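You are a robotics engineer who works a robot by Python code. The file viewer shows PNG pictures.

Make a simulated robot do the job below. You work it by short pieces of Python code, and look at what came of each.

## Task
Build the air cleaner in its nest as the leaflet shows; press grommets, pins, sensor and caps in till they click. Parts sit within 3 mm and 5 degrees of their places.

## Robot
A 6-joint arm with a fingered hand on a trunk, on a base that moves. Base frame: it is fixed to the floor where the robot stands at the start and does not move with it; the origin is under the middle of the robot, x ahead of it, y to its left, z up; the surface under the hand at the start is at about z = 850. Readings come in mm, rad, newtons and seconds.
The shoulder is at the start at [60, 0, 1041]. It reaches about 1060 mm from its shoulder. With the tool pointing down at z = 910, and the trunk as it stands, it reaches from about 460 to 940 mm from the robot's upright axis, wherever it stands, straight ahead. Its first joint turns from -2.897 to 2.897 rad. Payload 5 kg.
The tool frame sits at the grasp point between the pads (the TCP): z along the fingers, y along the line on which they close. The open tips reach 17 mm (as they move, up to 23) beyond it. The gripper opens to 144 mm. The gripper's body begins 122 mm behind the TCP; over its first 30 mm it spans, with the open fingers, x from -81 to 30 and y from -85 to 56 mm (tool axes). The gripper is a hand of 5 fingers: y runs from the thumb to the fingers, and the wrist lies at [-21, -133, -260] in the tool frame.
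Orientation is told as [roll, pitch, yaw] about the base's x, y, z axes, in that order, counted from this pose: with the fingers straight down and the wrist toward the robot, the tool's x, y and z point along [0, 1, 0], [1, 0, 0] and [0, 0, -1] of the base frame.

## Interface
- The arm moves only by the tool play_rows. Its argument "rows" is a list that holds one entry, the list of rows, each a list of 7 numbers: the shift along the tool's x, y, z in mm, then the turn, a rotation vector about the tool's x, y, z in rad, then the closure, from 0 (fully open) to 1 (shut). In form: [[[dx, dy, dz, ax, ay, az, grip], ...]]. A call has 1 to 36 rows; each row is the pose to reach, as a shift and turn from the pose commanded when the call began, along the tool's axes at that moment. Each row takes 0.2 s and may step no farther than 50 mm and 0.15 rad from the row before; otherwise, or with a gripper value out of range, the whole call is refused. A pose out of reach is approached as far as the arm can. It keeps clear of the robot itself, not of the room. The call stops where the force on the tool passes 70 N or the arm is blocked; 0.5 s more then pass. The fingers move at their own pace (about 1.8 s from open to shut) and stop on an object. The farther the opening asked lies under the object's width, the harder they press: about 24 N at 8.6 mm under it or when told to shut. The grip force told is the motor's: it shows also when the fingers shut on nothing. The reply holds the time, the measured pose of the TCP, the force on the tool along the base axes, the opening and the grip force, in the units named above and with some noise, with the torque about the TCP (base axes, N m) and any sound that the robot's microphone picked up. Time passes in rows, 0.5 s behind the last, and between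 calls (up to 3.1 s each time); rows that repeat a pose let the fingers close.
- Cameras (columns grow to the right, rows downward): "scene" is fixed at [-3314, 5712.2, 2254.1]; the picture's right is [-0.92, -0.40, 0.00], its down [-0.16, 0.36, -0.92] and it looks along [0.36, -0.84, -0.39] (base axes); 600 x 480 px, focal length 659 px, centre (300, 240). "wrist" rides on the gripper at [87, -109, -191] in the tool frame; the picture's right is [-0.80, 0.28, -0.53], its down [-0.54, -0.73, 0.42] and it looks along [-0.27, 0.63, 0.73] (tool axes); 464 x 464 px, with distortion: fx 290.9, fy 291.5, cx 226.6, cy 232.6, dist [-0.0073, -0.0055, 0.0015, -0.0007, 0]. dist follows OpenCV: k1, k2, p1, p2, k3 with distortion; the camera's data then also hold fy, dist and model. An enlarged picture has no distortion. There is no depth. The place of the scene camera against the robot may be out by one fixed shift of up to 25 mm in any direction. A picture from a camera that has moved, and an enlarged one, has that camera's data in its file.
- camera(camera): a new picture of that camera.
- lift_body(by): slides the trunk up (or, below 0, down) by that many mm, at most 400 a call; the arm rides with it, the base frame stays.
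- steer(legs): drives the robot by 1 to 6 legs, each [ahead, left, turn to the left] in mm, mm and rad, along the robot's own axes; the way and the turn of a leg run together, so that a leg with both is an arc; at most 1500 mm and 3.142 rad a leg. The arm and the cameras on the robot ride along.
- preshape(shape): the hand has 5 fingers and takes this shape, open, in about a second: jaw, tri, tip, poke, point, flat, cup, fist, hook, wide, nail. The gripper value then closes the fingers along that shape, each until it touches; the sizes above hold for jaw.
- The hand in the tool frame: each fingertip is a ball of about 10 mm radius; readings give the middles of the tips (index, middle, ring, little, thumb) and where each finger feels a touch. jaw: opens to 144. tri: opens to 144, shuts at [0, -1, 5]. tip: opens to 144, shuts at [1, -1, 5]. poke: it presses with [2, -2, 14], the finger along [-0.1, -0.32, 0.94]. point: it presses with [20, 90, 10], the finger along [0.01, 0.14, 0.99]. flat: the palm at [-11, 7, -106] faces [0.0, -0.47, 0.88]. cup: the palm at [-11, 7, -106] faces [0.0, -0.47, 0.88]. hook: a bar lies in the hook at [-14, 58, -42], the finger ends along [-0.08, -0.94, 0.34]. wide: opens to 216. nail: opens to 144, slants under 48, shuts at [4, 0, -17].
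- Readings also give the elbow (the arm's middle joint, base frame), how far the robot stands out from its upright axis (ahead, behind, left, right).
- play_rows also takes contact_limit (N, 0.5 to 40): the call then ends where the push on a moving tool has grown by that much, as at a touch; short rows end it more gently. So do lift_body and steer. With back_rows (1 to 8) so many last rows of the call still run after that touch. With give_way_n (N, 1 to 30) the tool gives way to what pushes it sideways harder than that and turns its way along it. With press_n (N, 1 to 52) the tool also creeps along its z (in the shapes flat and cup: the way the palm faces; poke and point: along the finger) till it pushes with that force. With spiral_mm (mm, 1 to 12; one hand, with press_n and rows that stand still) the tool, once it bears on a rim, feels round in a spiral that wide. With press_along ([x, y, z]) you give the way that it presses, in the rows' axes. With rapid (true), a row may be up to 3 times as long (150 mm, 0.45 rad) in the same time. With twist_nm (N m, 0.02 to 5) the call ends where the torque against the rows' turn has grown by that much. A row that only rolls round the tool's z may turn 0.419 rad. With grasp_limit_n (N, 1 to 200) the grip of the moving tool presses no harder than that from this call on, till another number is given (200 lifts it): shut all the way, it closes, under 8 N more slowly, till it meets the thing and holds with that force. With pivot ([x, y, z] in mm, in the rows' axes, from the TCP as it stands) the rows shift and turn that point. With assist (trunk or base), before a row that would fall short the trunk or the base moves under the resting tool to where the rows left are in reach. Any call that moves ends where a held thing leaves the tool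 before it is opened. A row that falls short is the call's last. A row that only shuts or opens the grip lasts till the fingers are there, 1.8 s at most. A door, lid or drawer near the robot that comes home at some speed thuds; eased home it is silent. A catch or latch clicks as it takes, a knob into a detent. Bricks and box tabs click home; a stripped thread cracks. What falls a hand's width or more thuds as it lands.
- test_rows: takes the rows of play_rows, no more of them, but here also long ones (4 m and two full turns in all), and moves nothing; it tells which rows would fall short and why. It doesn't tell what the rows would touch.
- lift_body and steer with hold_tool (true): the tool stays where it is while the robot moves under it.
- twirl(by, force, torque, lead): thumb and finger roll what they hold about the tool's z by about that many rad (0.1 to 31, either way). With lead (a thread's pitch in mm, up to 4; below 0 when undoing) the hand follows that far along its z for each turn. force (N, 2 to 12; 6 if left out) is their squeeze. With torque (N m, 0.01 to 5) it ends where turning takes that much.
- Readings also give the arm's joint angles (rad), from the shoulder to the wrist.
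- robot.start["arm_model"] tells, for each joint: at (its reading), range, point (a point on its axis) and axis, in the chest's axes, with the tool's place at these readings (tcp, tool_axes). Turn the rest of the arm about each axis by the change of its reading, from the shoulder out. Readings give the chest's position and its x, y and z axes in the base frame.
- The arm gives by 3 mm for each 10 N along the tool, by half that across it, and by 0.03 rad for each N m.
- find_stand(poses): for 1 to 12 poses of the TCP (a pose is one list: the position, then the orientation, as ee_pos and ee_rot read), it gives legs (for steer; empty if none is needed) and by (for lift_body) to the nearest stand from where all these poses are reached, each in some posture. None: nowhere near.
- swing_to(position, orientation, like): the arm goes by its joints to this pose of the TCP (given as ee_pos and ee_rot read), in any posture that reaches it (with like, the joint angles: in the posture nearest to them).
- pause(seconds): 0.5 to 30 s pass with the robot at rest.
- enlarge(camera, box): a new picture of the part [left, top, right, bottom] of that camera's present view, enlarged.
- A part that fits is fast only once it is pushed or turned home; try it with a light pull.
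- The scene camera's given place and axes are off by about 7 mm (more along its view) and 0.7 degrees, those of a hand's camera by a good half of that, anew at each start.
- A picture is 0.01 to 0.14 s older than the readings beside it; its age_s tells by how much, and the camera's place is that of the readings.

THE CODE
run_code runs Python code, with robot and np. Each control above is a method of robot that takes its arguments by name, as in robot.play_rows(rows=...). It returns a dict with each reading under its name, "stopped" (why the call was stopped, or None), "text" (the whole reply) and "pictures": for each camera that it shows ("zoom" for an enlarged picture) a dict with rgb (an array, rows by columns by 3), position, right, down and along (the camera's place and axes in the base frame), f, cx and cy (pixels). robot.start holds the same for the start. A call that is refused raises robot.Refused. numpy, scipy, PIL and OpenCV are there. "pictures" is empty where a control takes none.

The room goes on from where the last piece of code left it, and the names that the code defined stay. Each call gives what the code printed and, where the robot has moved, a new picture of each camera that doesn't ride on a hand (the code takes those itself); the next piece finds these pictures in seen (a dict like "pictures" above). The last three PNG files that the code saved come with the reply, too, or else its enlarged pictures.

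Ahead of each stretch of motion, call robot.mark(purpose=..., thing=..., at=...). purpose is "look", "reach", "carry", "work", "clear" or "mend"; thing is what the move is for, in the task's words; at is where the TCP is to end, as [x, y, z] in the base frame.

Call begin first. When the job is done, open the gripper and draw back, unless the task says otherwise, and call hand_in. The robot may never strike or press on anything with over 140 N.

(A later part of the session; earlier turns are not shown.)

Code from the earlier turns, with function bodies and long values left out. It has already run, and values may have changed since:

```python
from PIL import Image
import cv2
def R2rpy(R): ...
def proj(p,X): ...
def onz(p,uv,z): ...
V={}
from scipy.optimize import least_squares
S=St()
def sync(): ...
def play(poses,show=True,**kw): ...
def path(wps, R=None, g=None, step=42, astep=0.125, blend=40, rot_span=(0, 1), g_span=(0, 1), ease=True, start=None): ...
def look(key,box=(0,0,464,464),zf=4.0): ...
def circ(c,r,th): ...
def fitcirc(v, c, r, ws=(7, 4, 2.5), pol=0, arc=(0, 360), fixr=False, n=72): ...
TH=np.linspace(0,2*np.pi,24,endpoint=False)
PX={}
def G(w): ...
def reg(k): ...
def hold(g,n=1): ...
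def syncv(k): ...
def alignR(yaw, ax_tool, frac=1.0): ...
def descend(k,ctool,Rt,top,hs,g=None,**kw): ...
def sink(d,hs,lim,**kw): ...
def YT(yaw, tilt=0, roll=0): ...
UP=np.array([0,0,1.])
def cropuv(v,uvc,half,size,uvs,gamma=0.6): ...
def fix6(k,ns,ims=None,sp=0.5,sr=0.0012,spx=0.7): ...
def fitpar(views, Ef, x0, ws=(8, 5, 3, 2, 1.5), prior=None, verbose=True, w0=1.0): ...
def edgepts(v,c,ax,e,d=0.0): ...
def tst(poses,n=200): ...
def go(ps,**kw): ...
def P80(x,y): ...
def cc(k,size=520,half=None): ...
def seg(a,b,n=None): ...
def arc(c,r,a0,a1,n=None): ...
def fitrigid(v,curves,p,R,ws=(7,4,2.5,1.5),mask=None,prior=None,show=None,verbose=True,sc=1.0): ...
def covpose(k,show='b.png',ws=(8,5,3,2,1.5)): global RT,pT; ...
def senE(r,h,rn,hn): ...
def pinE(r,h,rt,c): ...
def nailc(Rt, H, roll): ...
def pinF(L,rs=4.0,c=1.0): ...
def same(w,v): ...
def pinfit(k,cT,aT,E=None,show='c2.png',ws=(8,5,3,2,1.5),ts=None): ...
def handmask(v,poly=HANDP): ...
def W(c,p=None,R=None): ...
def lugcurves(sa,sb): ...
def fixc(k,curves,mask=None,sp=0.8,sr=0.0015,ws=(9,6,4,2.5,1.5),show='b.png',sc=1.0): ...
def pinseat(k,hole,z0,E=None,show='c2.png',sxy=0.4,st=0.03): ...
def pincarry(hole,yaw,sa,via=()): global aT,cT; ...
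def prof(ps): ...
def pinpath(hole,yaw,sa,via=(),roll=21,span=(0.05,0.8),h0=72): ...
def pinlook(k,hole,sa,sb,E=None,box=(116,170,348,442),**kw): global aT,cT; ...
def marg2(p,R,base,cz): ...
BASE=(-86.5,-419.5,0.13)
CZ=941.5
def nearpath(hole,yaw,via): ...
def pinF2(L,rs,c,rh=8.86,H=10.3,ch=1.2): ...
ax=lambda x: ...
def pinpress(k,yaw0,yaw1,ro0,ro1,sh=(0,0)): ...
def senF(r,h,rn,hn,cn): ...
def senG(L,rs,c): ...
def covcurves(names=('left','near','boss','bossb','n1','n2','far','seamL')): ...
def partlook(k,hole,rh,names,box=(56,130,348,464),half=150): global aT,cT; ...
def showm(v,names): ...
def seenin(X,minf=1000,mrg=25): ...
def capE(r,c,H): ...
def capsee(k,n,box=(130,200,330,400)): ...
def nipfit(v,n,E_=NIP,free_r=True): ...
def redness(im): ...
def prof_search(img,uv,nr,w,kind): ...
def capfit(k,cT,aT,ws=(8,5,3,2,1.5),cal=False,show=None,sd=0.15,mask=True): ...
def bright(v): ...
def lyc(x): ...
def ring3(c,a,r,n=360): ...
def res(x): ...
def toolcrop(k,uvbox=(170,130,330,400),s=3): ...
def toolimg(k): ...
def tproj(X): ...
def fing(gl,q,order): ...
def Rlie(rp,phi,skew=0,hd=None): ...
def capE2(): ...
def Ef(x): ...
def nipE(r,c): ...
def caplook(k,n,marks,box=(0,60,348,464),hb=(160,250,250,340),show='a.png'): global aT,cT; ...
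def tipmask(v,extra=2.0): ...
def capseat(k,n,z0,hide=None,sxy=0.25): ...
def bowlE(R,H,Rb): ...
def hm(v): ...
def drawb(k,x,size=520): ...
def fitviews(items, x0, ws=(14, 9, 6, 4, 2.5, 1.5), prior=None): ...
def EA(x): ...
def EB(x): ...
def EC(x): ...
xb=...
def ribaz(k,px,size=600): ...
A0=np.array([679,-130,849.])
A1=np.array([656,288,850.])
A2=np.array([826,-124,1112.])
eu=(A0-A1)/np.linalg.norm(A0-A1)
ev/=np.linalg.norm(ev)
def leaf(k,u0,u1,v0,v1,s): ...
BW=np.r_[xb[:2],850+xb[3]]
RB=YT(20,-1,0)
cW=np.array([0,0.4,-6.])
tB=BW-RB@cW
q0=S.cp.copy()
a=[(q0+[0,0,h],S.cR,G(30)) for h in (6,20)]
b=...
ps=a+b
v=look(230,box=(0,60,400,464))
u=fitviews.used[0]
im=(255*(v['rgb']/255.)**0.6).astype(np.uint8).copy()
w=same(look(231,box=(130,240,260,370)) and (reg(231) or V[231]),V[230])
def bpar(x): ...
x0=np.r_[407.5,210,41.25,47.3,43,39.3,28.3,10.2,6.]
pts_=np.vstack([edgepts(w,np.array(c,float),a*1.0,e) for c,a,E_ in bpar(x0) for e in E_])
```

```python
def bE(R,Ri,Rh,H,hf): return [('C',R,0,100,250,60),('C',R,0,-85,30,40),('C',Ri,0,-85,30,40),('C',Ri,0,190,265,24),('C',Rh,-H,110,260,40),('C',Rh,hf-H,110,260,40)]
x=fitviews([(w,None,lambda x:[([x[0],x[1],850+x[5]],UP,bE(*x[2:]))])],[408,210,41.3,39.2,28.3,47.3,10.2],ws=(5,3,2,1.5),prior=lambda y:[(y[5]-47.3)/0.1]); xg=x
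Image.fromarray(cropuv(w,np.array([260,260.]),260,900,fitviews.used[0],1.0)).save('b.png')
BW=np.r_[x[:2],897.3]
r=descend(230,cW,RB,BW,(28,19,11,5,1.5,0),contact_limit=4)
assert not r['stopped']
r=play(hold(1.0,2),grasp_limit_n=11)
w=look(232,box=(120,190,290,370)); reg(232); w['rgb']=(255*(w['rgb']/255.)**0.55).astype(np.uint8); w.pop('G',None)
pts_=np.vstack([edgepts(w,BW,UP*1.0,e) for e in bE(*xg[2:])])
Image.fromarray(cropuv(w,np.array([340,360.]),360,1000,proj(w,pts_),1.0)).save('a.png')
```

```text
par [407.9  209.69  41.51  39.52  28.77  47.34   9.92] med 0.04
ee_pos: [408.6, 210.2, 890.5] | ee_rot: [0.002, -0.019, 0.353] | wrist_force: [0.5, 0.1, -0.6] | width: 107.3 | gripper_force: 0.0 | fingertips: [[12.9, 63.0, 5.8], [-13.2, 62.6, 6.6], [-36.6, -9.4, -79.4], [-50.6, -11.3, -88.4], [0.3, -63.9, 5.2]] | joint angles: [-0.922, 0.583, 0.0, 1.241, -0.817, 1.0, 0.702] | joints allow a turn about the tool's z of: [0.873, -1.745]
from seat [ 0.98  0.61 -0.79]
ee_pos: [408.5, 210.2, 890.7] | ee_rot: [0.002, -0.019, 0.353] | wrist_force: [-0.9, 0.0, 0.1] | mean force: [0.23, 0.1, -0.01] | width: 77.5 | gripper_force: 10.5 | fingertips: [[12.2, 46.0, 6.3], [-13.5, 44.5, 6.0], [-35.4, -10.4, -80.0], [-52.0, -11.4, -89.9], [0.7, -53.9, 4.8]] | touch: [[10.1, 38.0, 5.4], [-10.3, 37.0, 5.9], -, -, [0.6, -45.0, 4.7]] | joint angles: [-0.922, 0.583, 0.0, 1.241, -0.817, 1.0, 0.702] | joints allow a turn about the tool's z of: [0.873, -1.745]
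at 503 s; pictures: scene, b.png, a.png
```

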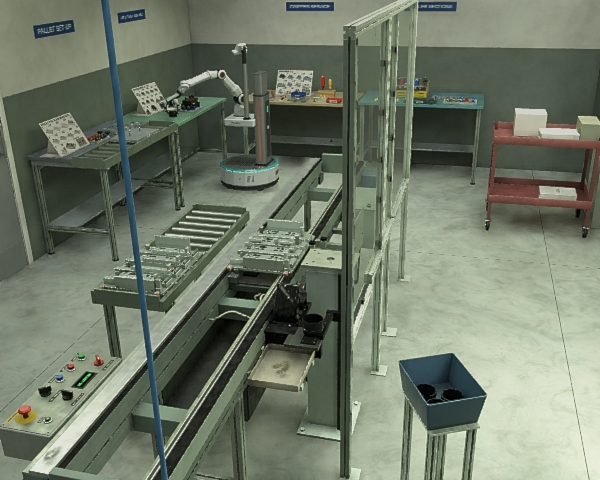

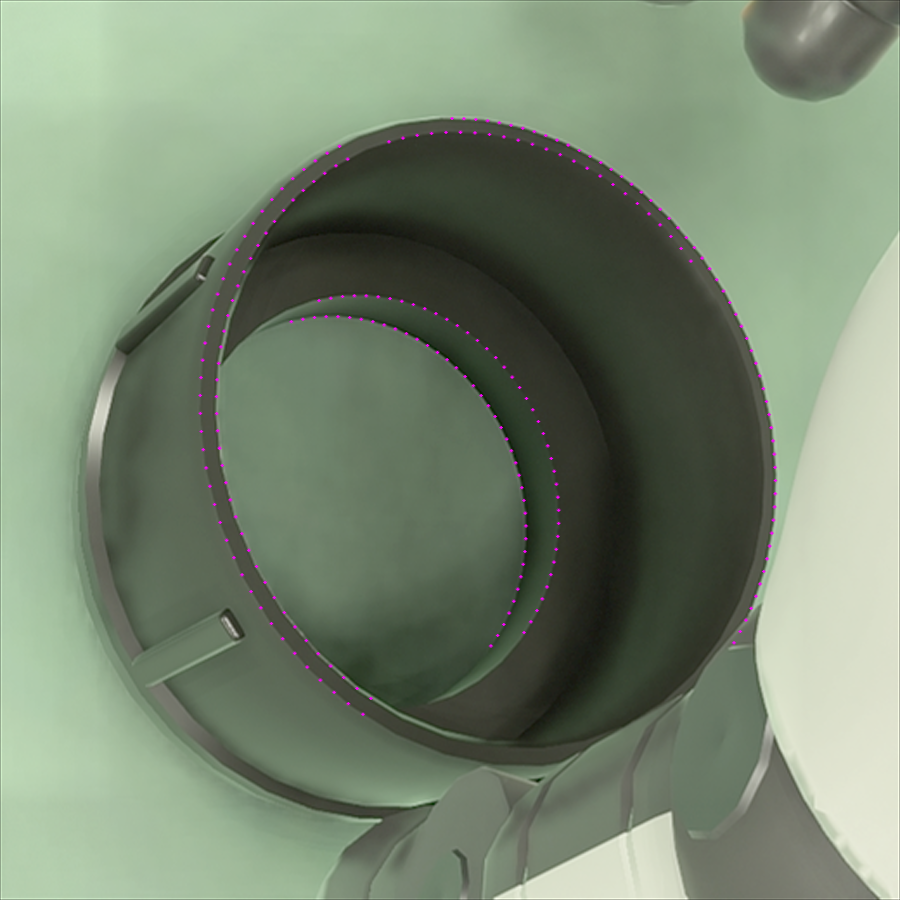

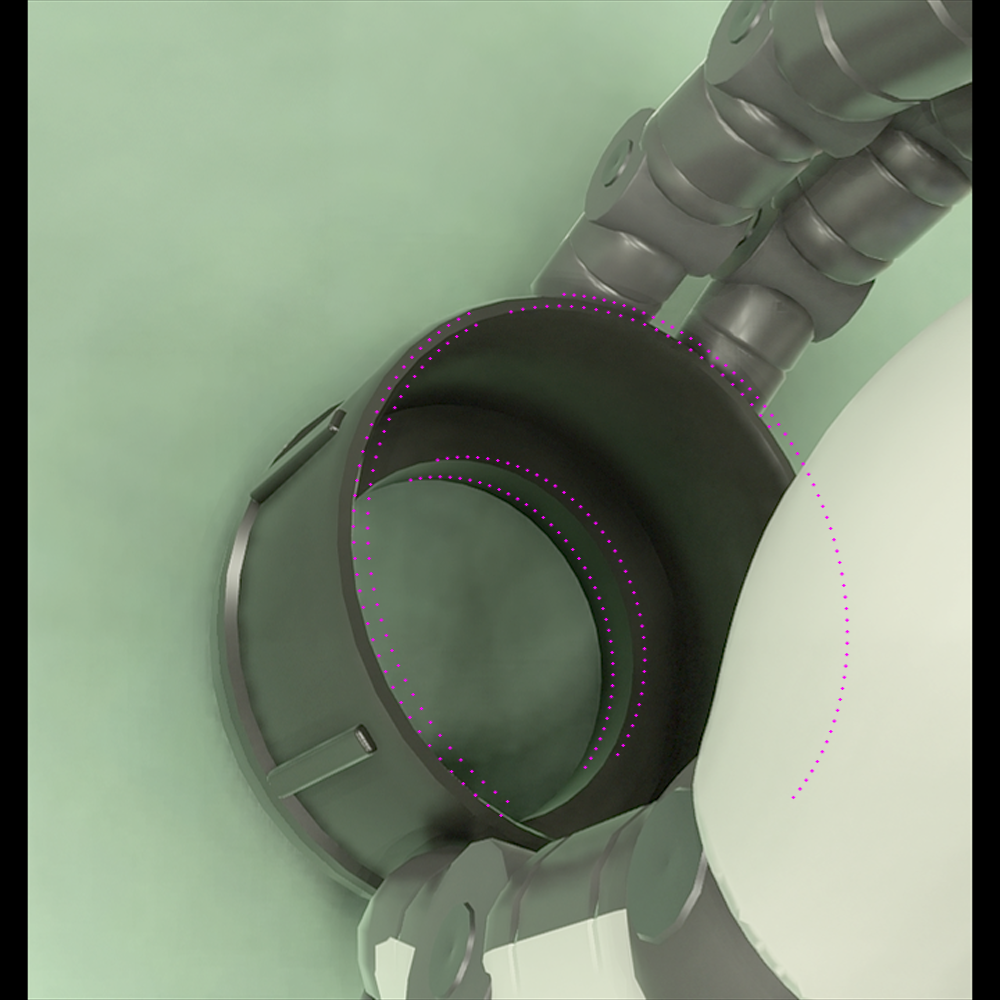

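```python
R_,Ri_,Rh_,H_,hf_=xg[2:]
BH=[('C',R_,0,215,262,24),('C',R_,0,-85,25,40),('C',Ri_,0,-85,25,40),('C',Ri_,0,225,265,16),('C',Rh_,-H_,125,260,40),('C',Rh_,hf_-H_,125,260,40)]
def bowlfit(k,cT,aT,E_=None,show='a.png',ws=(12,8,5,3,2,1.5),sd=1.0):
    w=V[k]; p,Rt_=w['tool']; c0=p+Rt_@cT; a0=Rt_@aT; d=(c0-w['position'])/np.linalg.norm(c0-w['position']); axx=lambda x:np.r_[x[3:5],1]/np.linalg.norm(np.r_[x[3:5],1])
    x=fitviews([(w,None,lambda x:[(x[:3],axx(x),E_ or BH)])],np.r_[c0,a0[:2]/a0[2]],ws=ws,prior=lambda y:[(y[:3]-c0)@d/sd]); a=axx(x)
    if show: Image.fromarray(cropuv(w,np.array(w['rgb'].shape[1::-1])/2.,max(w['rgb'].shape)/2,900,fitviews.used[0],1.0)).save(show)
    print('rim',x[:3].round(2),'tilt',np.degrees(x[3:]).round(2),'in tool',(Rt_.T@(x[:3]-p)).round(2),(Rt_.T@a).round(3)); return Rt_.T@(x[:3]-p),Rt_.T@a
p,Rt_=w['tool']; cT,aT=bowlfit(232,Rt_.T@(BW-p)+[0.3,-2.3,0],Rt_.T@UP)
def spE(x): return [([x[0],x[1],x[2]],UP,[('C',x[3],0,160,260,30),('C',x[3],-27.3,-85,-10,24),('L',x[3],-3,-24,-1)])]
ims=[]
for k in (191,198,211):
    v=V[k]; pts_=np.vstack([circ(PX['cspig'],26,TH),circ(PX['cspig'],21.3,TH),circ(PX['cspig']-[0,0,27.3],26,TH)])
    ims.append(cropuv(v,proj(v,PX['cspig']-[0,0,10])[0],38*v['f']/np.linalg.norm(PX['cspig']-v['position']),500,proj(v,pts_),0.5))
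Image.fromarray(np.hstack(ims)).save('b.png')
```

```text
par [405.76 210.68 897.11   0.    -0.  ] med 0.02
rim [405.76 210.68 897.11] tilt [ 0.1 -0.1] in tool [ 0.84 -2.04 -6.15] [-0.     0.019 -1.   ]
at 503 s; pictures: a.png, b.png
```

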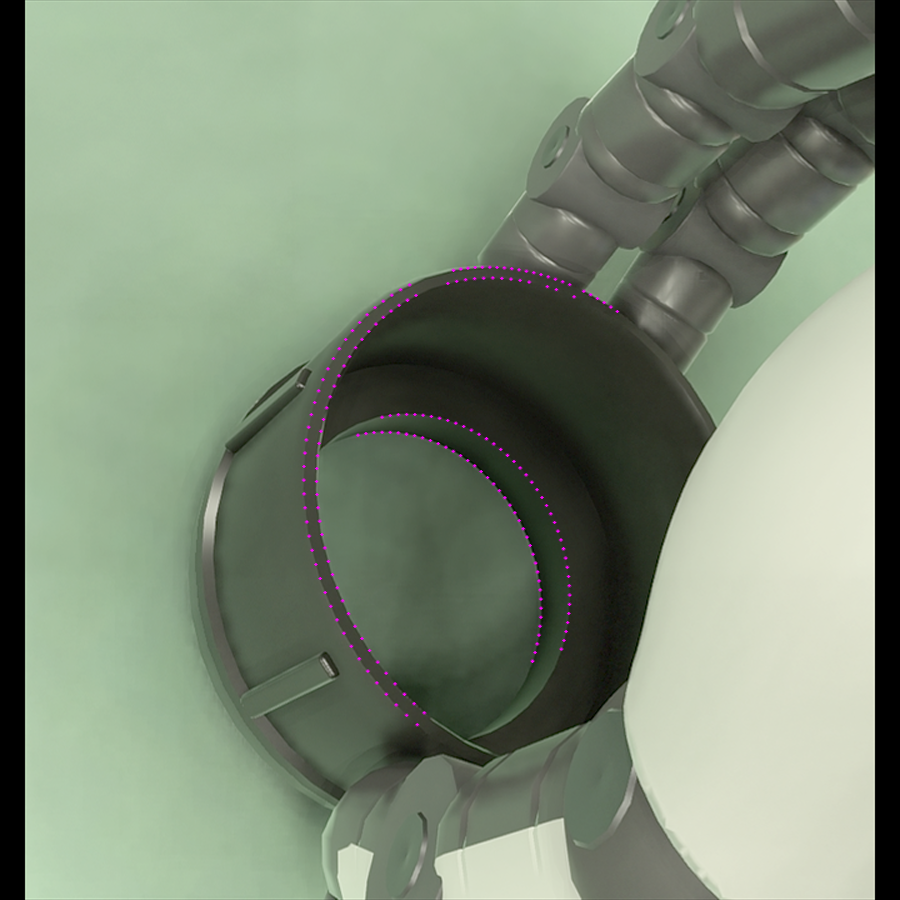

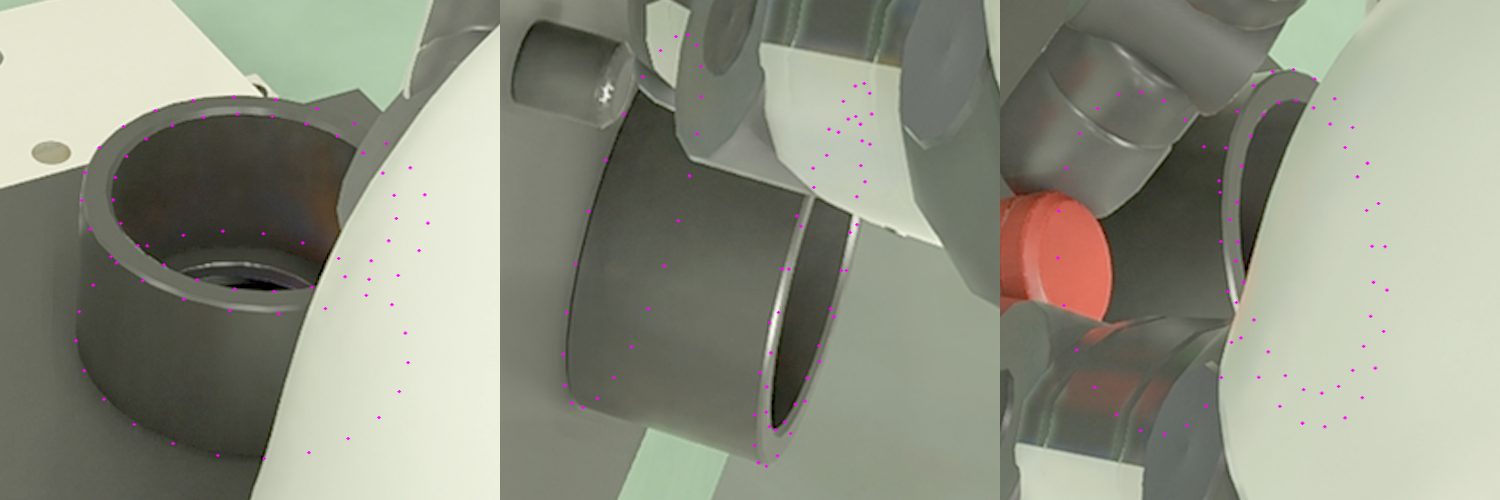

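```python
SP=np.r_[PX['cspig'][:2],984.3]; bT=cT-H_*aT; yawB=np.degrees(R2rpy(V[232]['tool'][1])[2])+17.9
Rp_=alignR(yawB,aT); tN=SP+[0,0,6]-Rp_@bT; syncv(232); q0=S.cp.copy()
a=[(q0+[0,0,h],S.cR,1.0) for h in (3,11,26)]
b=path([q0+[0,-5,70],[415,20,1052],tN+[0,0,22],tN],Rp_,1.0,start=a[-1],step=38,blend=45,rot_span=(0.1,0.85))
ps=a+b; print(np.array([p for p,_,_ in ps]).round(0)); print(prof(ps)[[0,8,-1]])
robot.mark(purpose='carry',thing='bowl',at=(tN-[0,0,34]).round(1).tolist())
r=go(ps)
v=look(233,box=(0,60,348,464)); reg(233)
Image.fromarray((255*(v['rgb']/255.)**0.6).astype(np.uint8)).resize((870,1010)).save('b.png')
w=look(234,box=(120,190,290,370)); reg(234); w['rgb']=(255*(w['rgb']/255.)**0.55).astype(np.uint8); w.pop('G',None)
Image.fromarray(w['rgb']).save('a.png')
```

```text
[[ 408.  211.  894.]
 [ 408.  211.  902.]
 [ 408.  211.  917.]
 [ 408.  209.  935.]
 [ 409.  194.  966.]
 [ 410.  162.  982.]
 [ 411.  131.  998.]
 [ 412.   99. 1013.]
 [ 413.   67. 1029.]
 [ 415.   34. 1043.]
 [ 417.   -0. 1051.]
 [ 419.  -36. 1052.]
 [ 422.  -71. 1053.]
 [ 425. -107. 1053.]
 [ 428. -142. 1053.]
 [ 431. -177. 1053.]
 [ 431. -186. 1039.]
 [ 431. -186. 1032.]]
[[-0.93  0.59  1.23 -0.82  1.01  0.7   0.  ]
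 [-0.75  0.18  1.48 -0.59  1.03  0.24  0.  ]
 [-0.2  -0.19  1.88  0.02  0.98 -0.72  0.  ]]
ee_pos: [431.6, -188.6, 1032.8] | ee_rot: [0.0, -0.017, 0.663] | wrist_force: [-0.6, 0.5, -0.9] | width: 75.2 | gripper_force: 10.9 | fingertips: [[13.2, 44.7, 4.8], [-13.5, 44.5, 6.0], [-36.2, -6.3, -92.9], [-52.3, -8.2, -100.1], [-0.4, -53.0, 3.9]] | touch: [[10.6, 36.9, 4.5], [-10.3, 36.6, 4.7], -, -, [1.1, -44.5, 4.0]] | joint angles: [-0.19, -0.192, 0.0, 1.871, 0.017, 0.991, -0.726] | joints allow a turn about the tool's z of: [2.443, -1.745]
18 rows; off [ 0.2 -2.4  1.3]
at 507 s; pictures: scene, b.png, a.png
```

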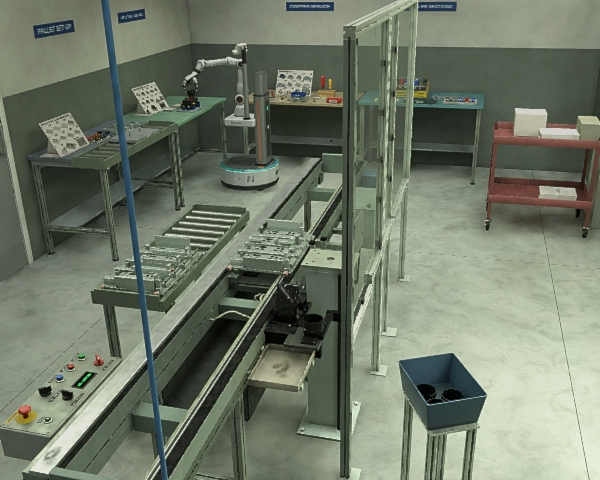

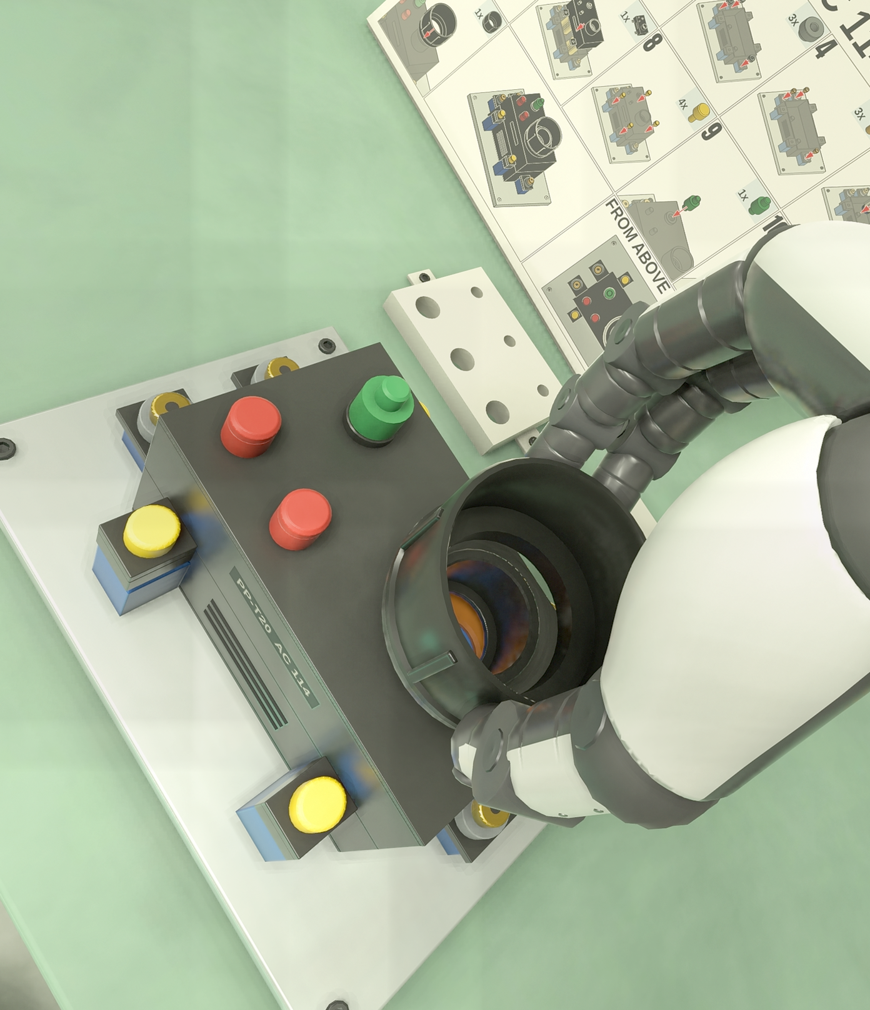

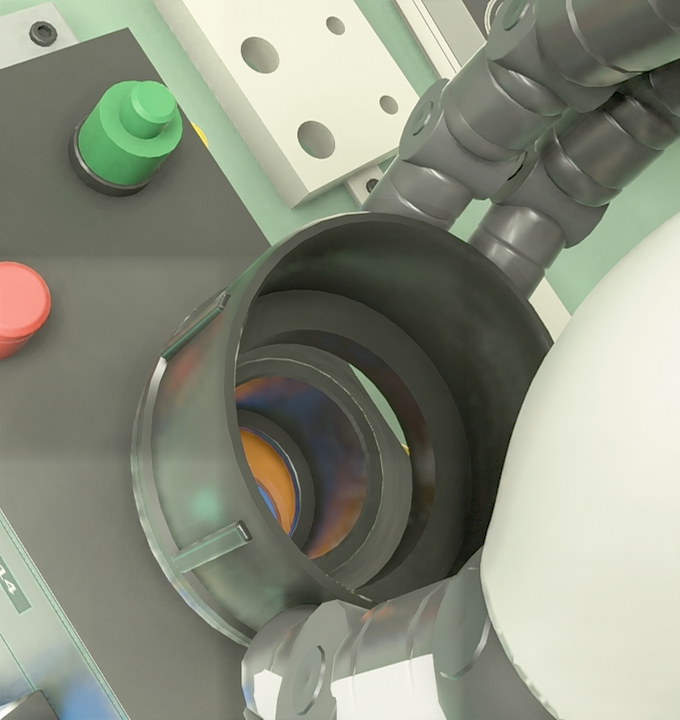

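```python
ims=[]; fix6(233,['t1','t2','t3','u1','bFL'],ims,sp=1.0); v=V[233]; print(v['tool'][0],S.p); w=same(V[234],v)
Image.fromarray(np.hstack(ims)).save('b.png')
u1=capseat(233,'n1',974.8); u2=capseat(233,'n2',975.8)
cT1,aT1=bowlfit(234,cT,aT,show=None,ws=(6,4,2.5,1.5)); ub=fitviews.used[0]
xs=fitviews([(w,None,lambda x:[(np.r_[x[:2],984.3],UP,[('C',21.3,0,130,255,40),('C',25,0,130,255,40)])])],SP[:2],ws=(6,4,2.5,1.5)); us=fitviews.used[0]
p,Rt_=w['tool']; d=p+Rt_@(cT1-H_*aT1)-SP; print('bottom from spigot',d.round(2),'spigot seen',(xs-SP[:2]).round(2))
Image.fromarray(cropuv(w,np.array([330,430.]),230,920,np.vstack([ub,us]),1.0)).save('a.png')
```

```text
fix [-0.18  0.77 -0.11] [ 0.0001 -0.0001  0.001 ] px [[-0.1, -0.2], [0.0, -0.0], [-0.0, -0.2], [-0.6, -0.7], [0.4, 3.5]]
[ 430.88325047 -188.31242983 1032.0121991 ] [ 431.6 -188.6 1032.8]
n1 top z if centred 974.73 sideways [-0.97  0.12]
n2 top z if centred 975.83 sideways [-0.91 -0.07]
par [ 428.72 -188.96 1038.41    0.     -0.01] med 0.02
rim [ 428.72 -188.96 1038.41] tilt [ 0.24 -0.35] in tool [ 0.83 -1.99 -6.43] [-0.007  0.017 -1.   ]
par [ 428.57 -186.69] med 0.51
bottom from spigot [-0.62 -1.83  6.77] spigot seen [-0.56  0.15]
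at 507 s; pictures: b.png, a.png
```

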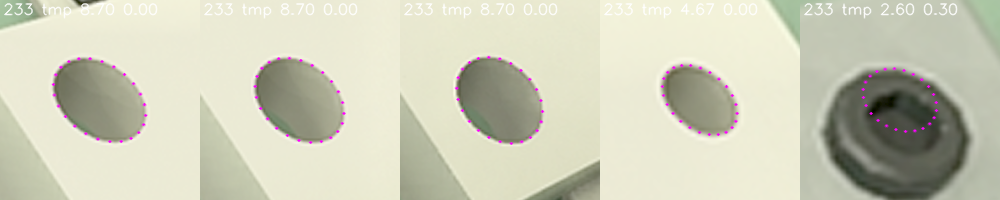

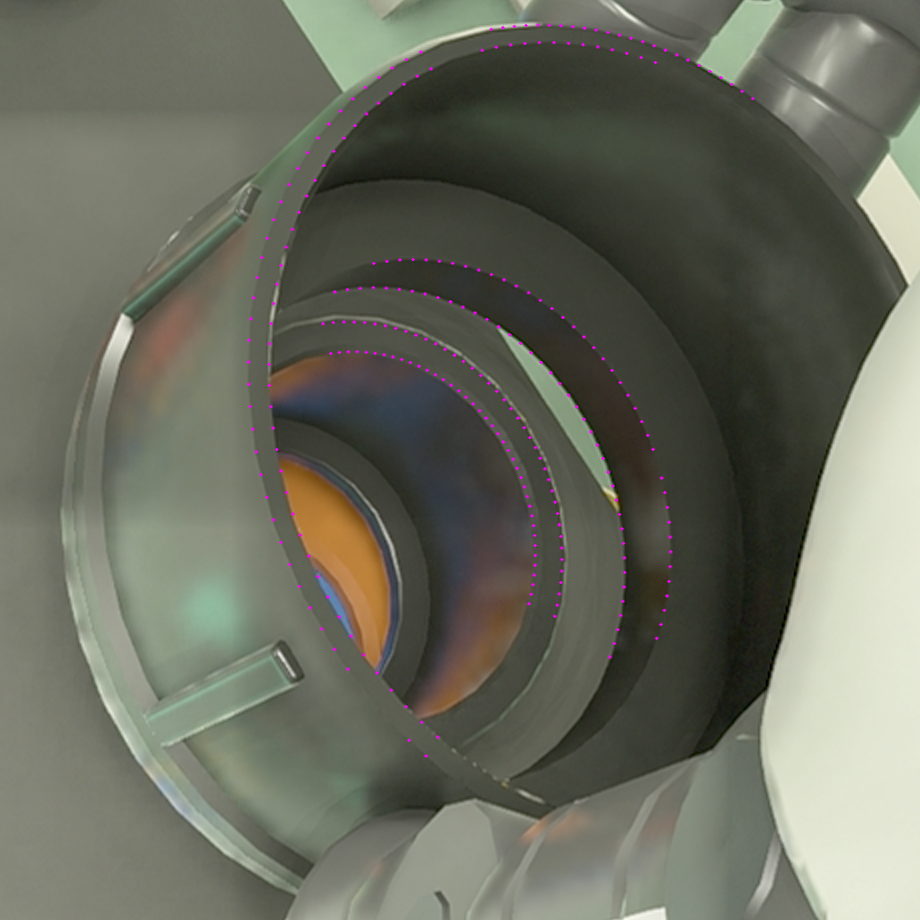

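```python
cT,aT=cT1,aT1; pm=S.p.copy()
r=sink(np.array([0.1,-1.9,0]),(1.5,4,8,12.5,17,21.5,26,29.5,32,33.5,35,36.2,37.2),4); print(S.p-pm)
v=look(235,box=(0,60,348,464)); reg(235); fix6(235,['t1','t2','t3','u1'],None,sp=1.0); print(v['tool'][0],S.p)
w=same(look(236,box=(120,190,290,370)) and (reg(236) or V[236]),v); w['rgb']=(255*(w['rgb']/255.)**0.55).astype(np.uint8); w.pop('G',None)
cT1,aT1=bowlfit(236,cT,aT,E_=BH[:4],show=None,ws=(6,4,2.5,1.5),sd=0.4); ub=fitviews.used[0]
xs=fitviews([(w,None,lambda x:[(np.r_[x[:2],984.3],UP,[('C',21.3,0,110,265,40),('C',25.3,0,130,255,40)])])],SP[:2],ws=(6,4,2.5,1.5)); us=fitviews.used[0]
p,Rt_=w['tool']; print('bowl bottom',(p+Rt_@(cT1-H_*aT1)).round(2),'spigot',xs.round(2)); capseat(235,'n1',974.8); capseat(235,'n2',975.8)
Image.fromarray(cropuv(w,np.array([330,430.]),230,920,np.vstack([ub,us]),1.0)).save('a.png')
```

```text
ee_pos: [431.2, -185.6, 1026.2] | ee_rot: [-0.002, -0.017, 0.663] | wrist_force: [0.3, 0.6, -0.4] | width: 75.2 | gripper_force: 11.0 | fingertips: [[12.6, 45.2, 5.6], [-12.6, 43.6, 5.3], [-36.2, -6.3, -92.9], [-52.3, -8.2, -100.1], [-0.4, -53.0, 3.9]] | touch: [[9.6, 38.3, 5.3], [-10.8, 37.1, 4.5], -, -, [1.9, -45.1, 4.5]] | joint angles: [-0.201, -0.19, 0.0, 1.885, 0.017, 0.969, -0.712] | joints allow a turn about the tool's z of: [2.443, -1.745] | stopped in row 5: the force on the tool changed by as much as was asked; the commanded pose now lies on the row's line, as far along as the tool got
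sank [-0.05 -1.33 -5.33]
[-0.4  3.  -6.6]
fix [-0.49  0.54  0.06] [0.0001 0.0001 0.0005] px [[0.1, 0.1], [0.2, 0.2], [0.1, 0.1], [-0.6, -0.5]]
[ 430.44792038 -184.82030527 1025.94013668] [ 431.2 -185.6 1026.2]
par [ 428.29 -185.41 1032.39    0.     -0.  ] med 0.23
rim [ 428.29 -185.41 1032.39] tilt [ 0.03 -0.15] in tool [ 0.85 -1.95 -6.49] [-0.005  0.016 -1.   ]
par [ 428.32 -186.51] med 0.25
bowl bottom [ 428.27 -185.28  985.05] spigot [ 428.32 -186.51]
n1 top z if centred 974.99 sideways [-1.13  0.4 ]
n2 top z if centred 976.13 sideways [-1.08  0.17]
at 508 s; pictures: scene, a.png
```

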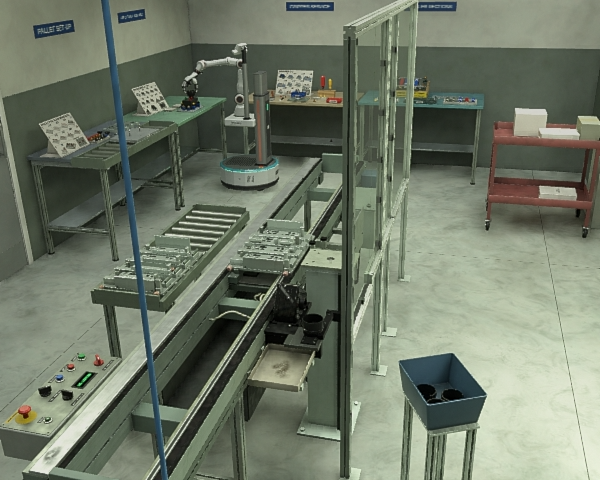

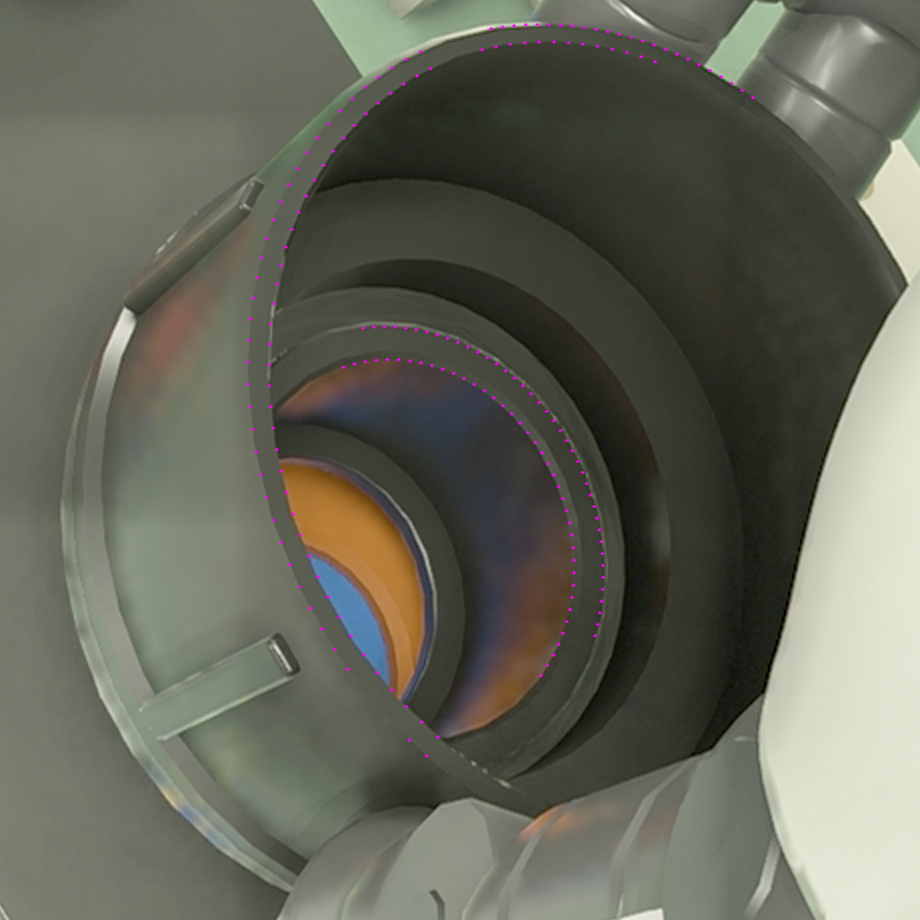

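```python
cT,aT=cT1,aT1; pm=S.p.copy()
robot.mark(purpose='carry',thing='bowl',at=(S.p+[0,-1.25,-28.7]).round(1).tolist())
r=sink(np.array([0.1,1.25,0]),(-0.3,0.2,1.0,2.0,3.5,6,10,14.5,19,23,26,27.8,29.2,30.4,31.4),3.5); print(S.p-pm)
def bowllook(k):
    global cT,aT
    v=look(k,box=(0,60,348,464)); reg(k); fix6(k,['t1','t2','t3','u1'],None,sp=1.0); print(v['tool'][0],S.p)
    look(k+1,box=(120,190,290,370)); reg(k+1); w=same(V[k+1],v); w['rgb']=(255*(w['rgb']/255.)**0.55).astype(np.uint8); w.pop('G',None)
    cT,aT=bowlfit(k+1,cT,aT,E_=BH[:4],show=None,ws=(6,4,2.5,1.5),sd=0.4); ub=fitviews.used[0]
    xs=fitviews([(w,None,lambda x:[(np.r_[x[:2],984.3],UP,[('C',21.3,0,110,265,40),('C',25.3,0,130,255,40)])])],SP[:2]+[-0.7,0.3],ws=(6,4,2.5,1.5)); us=fitviews.used[0]
    p,Rt_=w['tool']; b_=p+Rt_@(cT-H_*aT); print('bowl bottom',b_.round(2),'spigot',xs.round(2),'off',(b_[:2]-xs).round(2)); capseat(k,'n1',974.8); capseat(k,'n2',975.8)
    Image.fromarray(cropuv(w,np.array([330,430.]),230,920,np.vstack([ub,us]),1.0)).save('a.png')
bowllook(237)
```

```text
ee_pos: [430.2, -188.2, 999.0] | ee_rot: [-0.002, -0.017, 0.663] | wrist_force: [0.6, 0.8, 0.5] | width: 74.3 | gripper_force: 11.2 | fingertips: [[13.5, 44.6, 5.9], [-13.0, 45.2, 6.2], [-36.2, -6.3, -92.9], [-52.3, -8.2, -100.1], [-1.5, -53.1, 4.5]] | touch: [[10.5, 37.3, 6.4], [-11.0, 37.0, 5.0], -, -, [0.5, -45.5, 4.4]] | joint angles: [-0.195, -0.187, 0.0, 1.951, 0.065, 0.892, -0.724] | joints allow a turn about the tool's z of: [2.618, -1.745] | stopped in row 15: the force on the tool changed by as much as was asked; the commanded pose now lies on the row's line, as far along as the tool got
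sank [ -0.9   -1.35 -27.2 ]
[ -1.   -2.6 -27.2]
fix [-0.39  0.47 -0.12] [0.     0.0001 0.0005] px [[0.1, 0.2], [0.2, 0.3], [0.1, -0.1], [-0.6, -0.5]]
[ 430.30097334 -187.1419319   998.40239405] [ 430.2 -188.2  999. ]
par [ 428.4  -188.09 1005.05    0.      0.  ] med 0.03
rim [ 428.4  -188.09 1005.05] tilt [0.1  0.22] in tool [ 0.42 -1.97 -6.68] [ 0.001  0.021 -1.   ]
par [ 428.73 -186.93] med 0.64
bowl bottom [ 428.31 -188.27  957.7 ] spigot [ 428.73 -186.93] off [-0.42 -1.34]
n1 top z if centred 974.43 sideways [-0.98  0.31]
n2 top z if centred 975.41 sideways [-0.78  0.07]
at 512 s; pictures: scene, a.png
```

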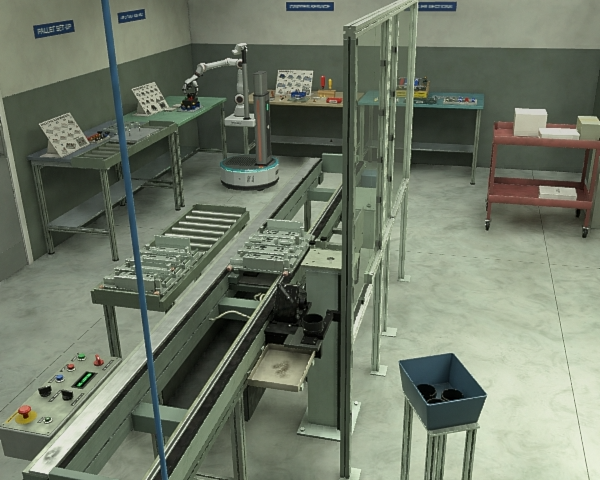

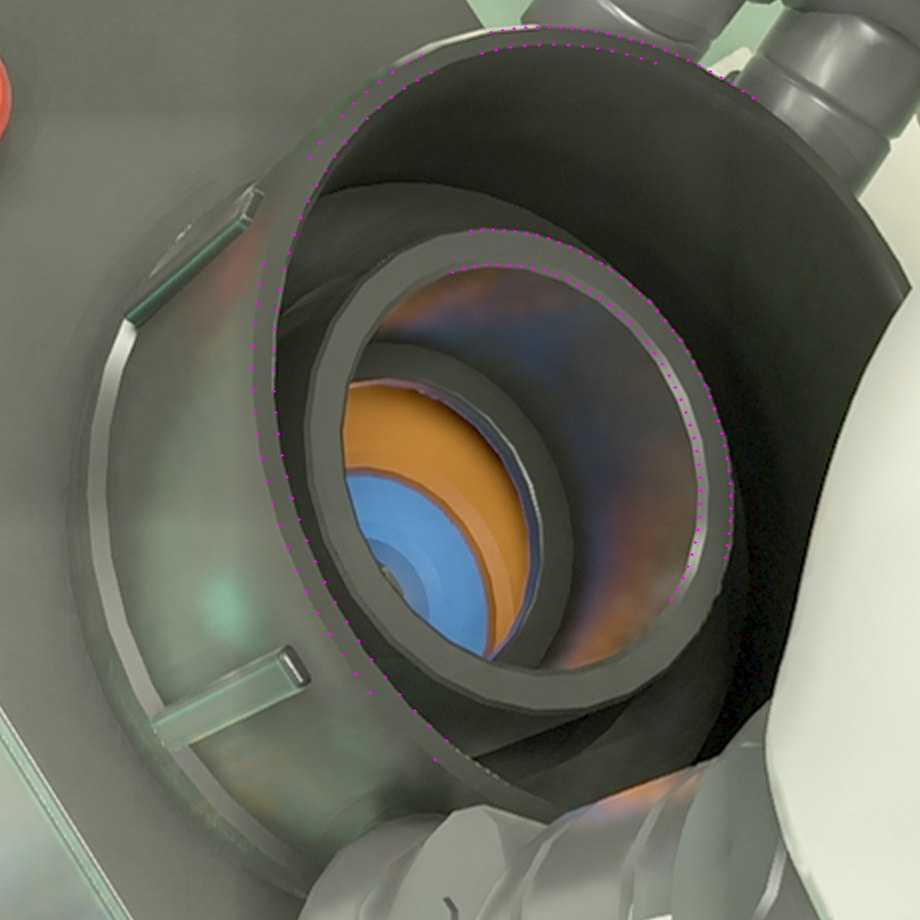

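```python
robot.mark(purpose='work',thing='bowl',at=(S.p+[0.2,0.7,-1.3]).round(1).tolist())
pm=S.p.copy(); q0=S.cp.copy()
r=play([(q0+[0.2,0.7,-h],S.cR,1.0) for h in (0.1,0.7,1.5,2.5,3.7,5,6.3,7.6)],contact_limit=12,grasp_limit_n=16); print(S.p-pm)
bowllook(239)
```

```text
ee_pos: [431.2, -186.5, 996.5] | ee_rot: [0.0, -0.017, 0.663] | wrist_force: [-0.3, 0.3, 1.1] | width: 73.8 | gripper_force: 15.9 | fingertips: [[13.5, 44.6, 5.9], [-13.3, 43.5, 4.9], [-36.2, -6.3, -92.9], [-52.3, -8.2, -100.1], [-0.3, -52.9, 4.1]] | touch: [[11.1, 37.3, 6.0], [-10.8, 36.4, 4.9], -, -, [2.6, -45.0, 3.8]] | joint angles: [-0.197, -0.185, 0.0, 1.95, 0.063, 0.89, -0.719] | joints allow a turn about the tool's z of: [2.618, -1.745] | stopped in row 8: the force on the tool changed by as much as was asked; the commanded pose now lies on the row's line, as far along as the tool got
[ 1.   1.7 -2.5]
fix [0.3  0.47 0.86] [ 0.0003 -0.0003  0.0004] px [[-0.0, 0.1], [0.2, 0.3], [0.3, -0.0], [-0.5, -0.7]]
[ 431.36260963 -185.42573895  996.7989976 ] [ 431.2 -186.5  996.5]
par [ 429.32 -186.02 1003.37   -0.     -0.  ] med 0.01
rim [ 429.32 -186.02 1003.37] tilt [-0.03 -0.15] in tool [ 0.79 -1.86 -6.6 ] [-0.001  0.015 -1.   ]
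par [ 428.57 -186.68] med 0.62
bowl bottom [ 429.34 -185.9   956.02] spigot [ 428.57 -186.68] off [0.77 0.78]
n1 top z if centred 974.61 sideways [-0.71  0.19]
n2 top z if centred 975.75 sideways [-0.65  0.02]
at 514 s; pictures: scene, a.png
```

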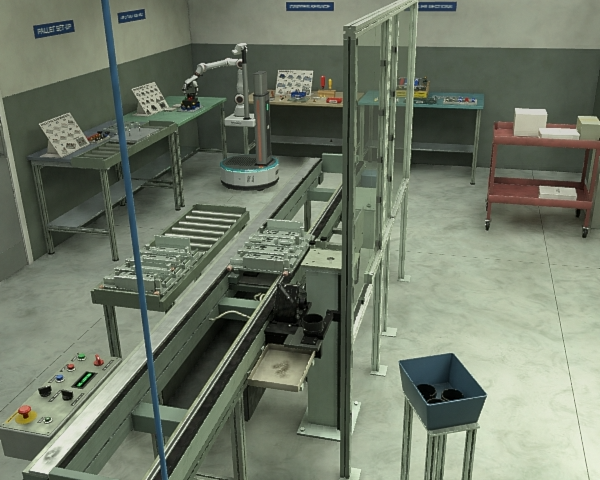

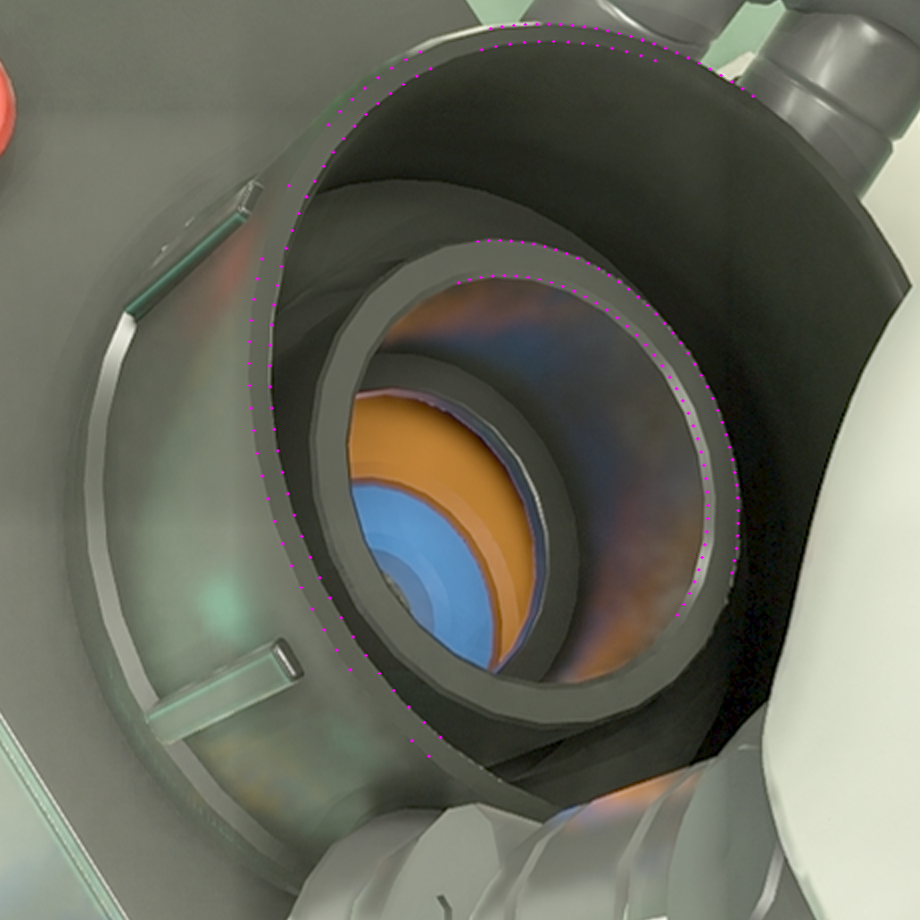

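```python
end=np.array([430,-280,1110.]); robot.mark(purpose='clear',thing='bowl',at=end.tolist())
r=play(hold(G(106),2)); assert S.r['width']>100
sync(); q0=S.cp.copy()
a=[(q0+[0,0,h],S.cR,G(106)) for h in (6,22)]
b=path([q0+[0,0,70],end],YT(30,0,5),0.0,start=a[-1],blend=30,rot_span=(0.3,1),g_span=(0.3,1),step=36)
ps=a+b; print(prof(ps)[[0,-1]]); r=go(ps)
v=look(241,box=(0,60,348,464)); reg(241)
Image.fromarray((255*(v['rgb']/255.)**0.7).astype(np.uint8)).resize((1044,1212)).save('a.png')
```

```text
ee_pos: [430.5, -186.1, 996.6] | ee_rot: [-0.002, -0.016, 0.663] | wrist_force: [0.7, 0.3, 0.4] | mean force: [-0.04, 0.19, 0.55] | width: 105.1 | gripper_force: 0.1 | fingertips: [[12.8, 63.3, 5.9], [-13.2, 61.7, 5.8], [-35.6, -10.1, -79.3], [-51.4, -11.2, -88.0], [-0.6, -65.2, 3.8]] | joint angles: [-0.197, -0.183, 0.0, 1.95, 0.063, 0.888, -0.719] | joints allow a turn about the tool's z of: [2.618, -1.745]
[[-0.2  -0.19  1.94  0.05  0.9  -0.71  0.  ]
 [-0.06 -0.27  1.75 -0.18  1.21 -0.73  0.  ]]
ee_pos: [430.1, -279.2, 1109.1] | ee_rot: [-0.088, -0.002, 0.531] | wrist_force: [-0.4, -1.1, -0.9] | width: 139.2 | gripper_force: 0.1 | fingertips: [[12.8, 81.5, 5.0], [-12.2, 81.6, 6.9], [-35.6, -10.1, -79.3], [-52.7, -12.6, -87.2], [1.4, -82.5, 3.1]] | joint angles: [-0.058, -0.272, 0.0, 1.749, -0.171, 1.21, -0.742] | joints allow a turn about the tool's z of: [2.094, -1.571]
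9 rows; off [ 0.1  0.8 -0.9]
at 519 s; pictures: scene, a.png
```

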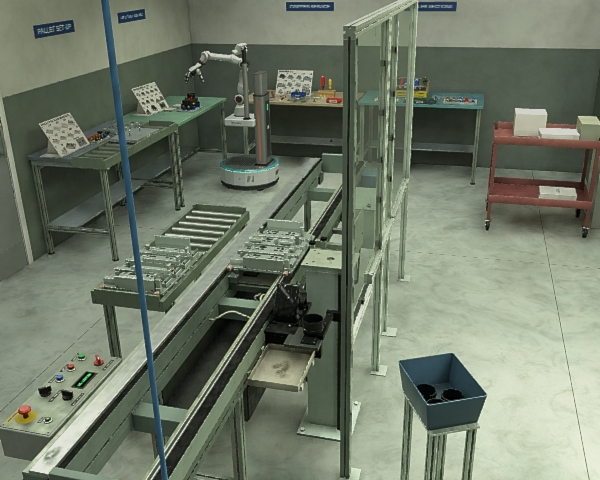

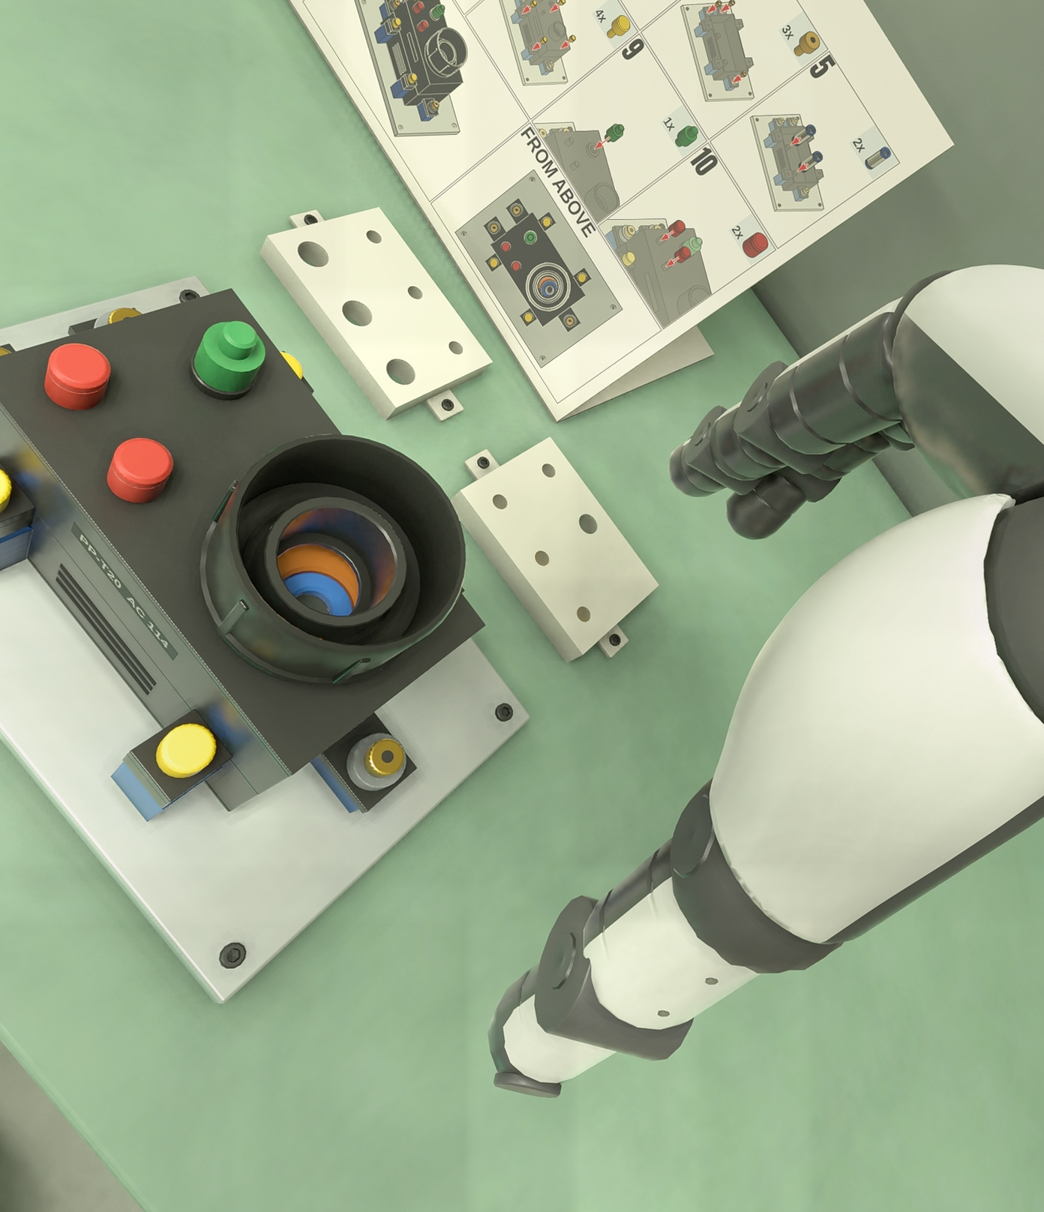

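```python
ims=[]; fix6(241,['t1','t2','t3','u1','q3','q4','bFR','bNR'],ims,sp=1.0); v=V[241]
g=bright(v) if False else {k:x for k,x in v.items() if k!='G'}; g['rgb']=(255*(v['rgb']/255.)**0.55).astype(np.uint8)
axx=lambda x:np.r_[x[3:5],1]/np.linalg.norm(np.r_[x[3:5],1])
x=fitviews([(g,None,lambda x:[(x[:3],axx(x),[('C',R_,0,0,360,120),('C',Ri_,0,-80,80,40)])])],[429.3,-186,1003.5,0,0],ws=(6,4,2.5,1.5),prior=lambda y:[(y[2]-1003.6)/0.5]); ub=fitviews.used[0]; print('bowl rim',x[:3].round(2),'tilt',np.degrees(x[3:]).round(2))
xs=fitviews([(g,None,lambda x:[(np.r_[x[:2],984.3],UP,[('C',21.3,0,0,360,80)])])],SP[:2],ws=(6,4,2.5,1.5)); us=fitviews.used[0]; print('spigot',xs.round(2),'was',SP[:2].round(2))
u1=capseat(241,'n1',974.8); u2=capseat(241,'n2',975.8)
x=fitpar([(v,None)],lambda x:[(np.r_[x[:2],978.3],UP,[('C',10.85,0,60,300,40),('C',10.85,-16,-70,70,24)])],PX['cboss'][:2],ws=(6,4,2,1.5)); print('sensor',x.round(2),PX['cboss'][:2].round(2)); u3=fitpar.used[0]
c_,r_,e_=fitcirc(v,np.array([440.5,-260.9,908.7]),2.7); print('right sleeve',c_.round(2),'post',PX['fR'].round(1))
rz=[np.degrees(np.arctan2(*((onz(v,np.array([[a*1392/1044,b*1392/1044]]),997.5)[0][:2]-[429.3,-186])[::-1])))%60 for a,b in ((243,605),(366,661))] if False else None
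im=g['rgb'].copy()
for q in np.vstack([ub,us,u1,u2,u3])-0.5: cv2.circle(im,(int(q[0]*16),int(q[1]*16)),18,(255,0,255),-1,cv2.LINE_AA,4)
Image.fromarray(im[350:1150,0:800]).resize((1100,1100),Image.BICUBIC).save('a.png'); Image.fromarray(np.hstack(ims)).save('b.png')
z=robot.enlarge(camera='scene',box=[130,60,240,150])['pictures']['zoom']; Image.fromarray(z['rgb']).resize((1100,900),Image.BICUBIC).save('c2.png')
```

```text
fix [-0.32  0.06 -0.24] [ 0.0003 -0.0002 -0.0015] px [[0.5, 0.3], [0.8, 0.5], [0.7, 0.4], [-0.1, -0.4], [-0.2, -0.9], [-0.5, -1.8], [-0.2, 0.1], [-0.6, 0.4]]
par [ 428.83 -185.75 1004.07    0.01    0.  ] med 0.25
bowl rim [ 428.83 -185.75 1004.07] tilt [0.42 0.12]
par [ 428.2  -186.56] med 0.2
spigot [ 428.2  -186.56] was [ 429.13 -186.84]
n1 top z if centred 975.38 sideways [-1.02  0.11]
n2 top z if centred 976.22 sideways [-0.88  0.09]
par [437.8  -92.19] med 0.31
sensor [437.8  -92.19] [438.48 -92.68]
right sleeve [ 439.13 -260.79  908.7 ] post [ 440.4 -260.8  891.6]
at 519 s; pictures: a.png, b.png, c2.png
```

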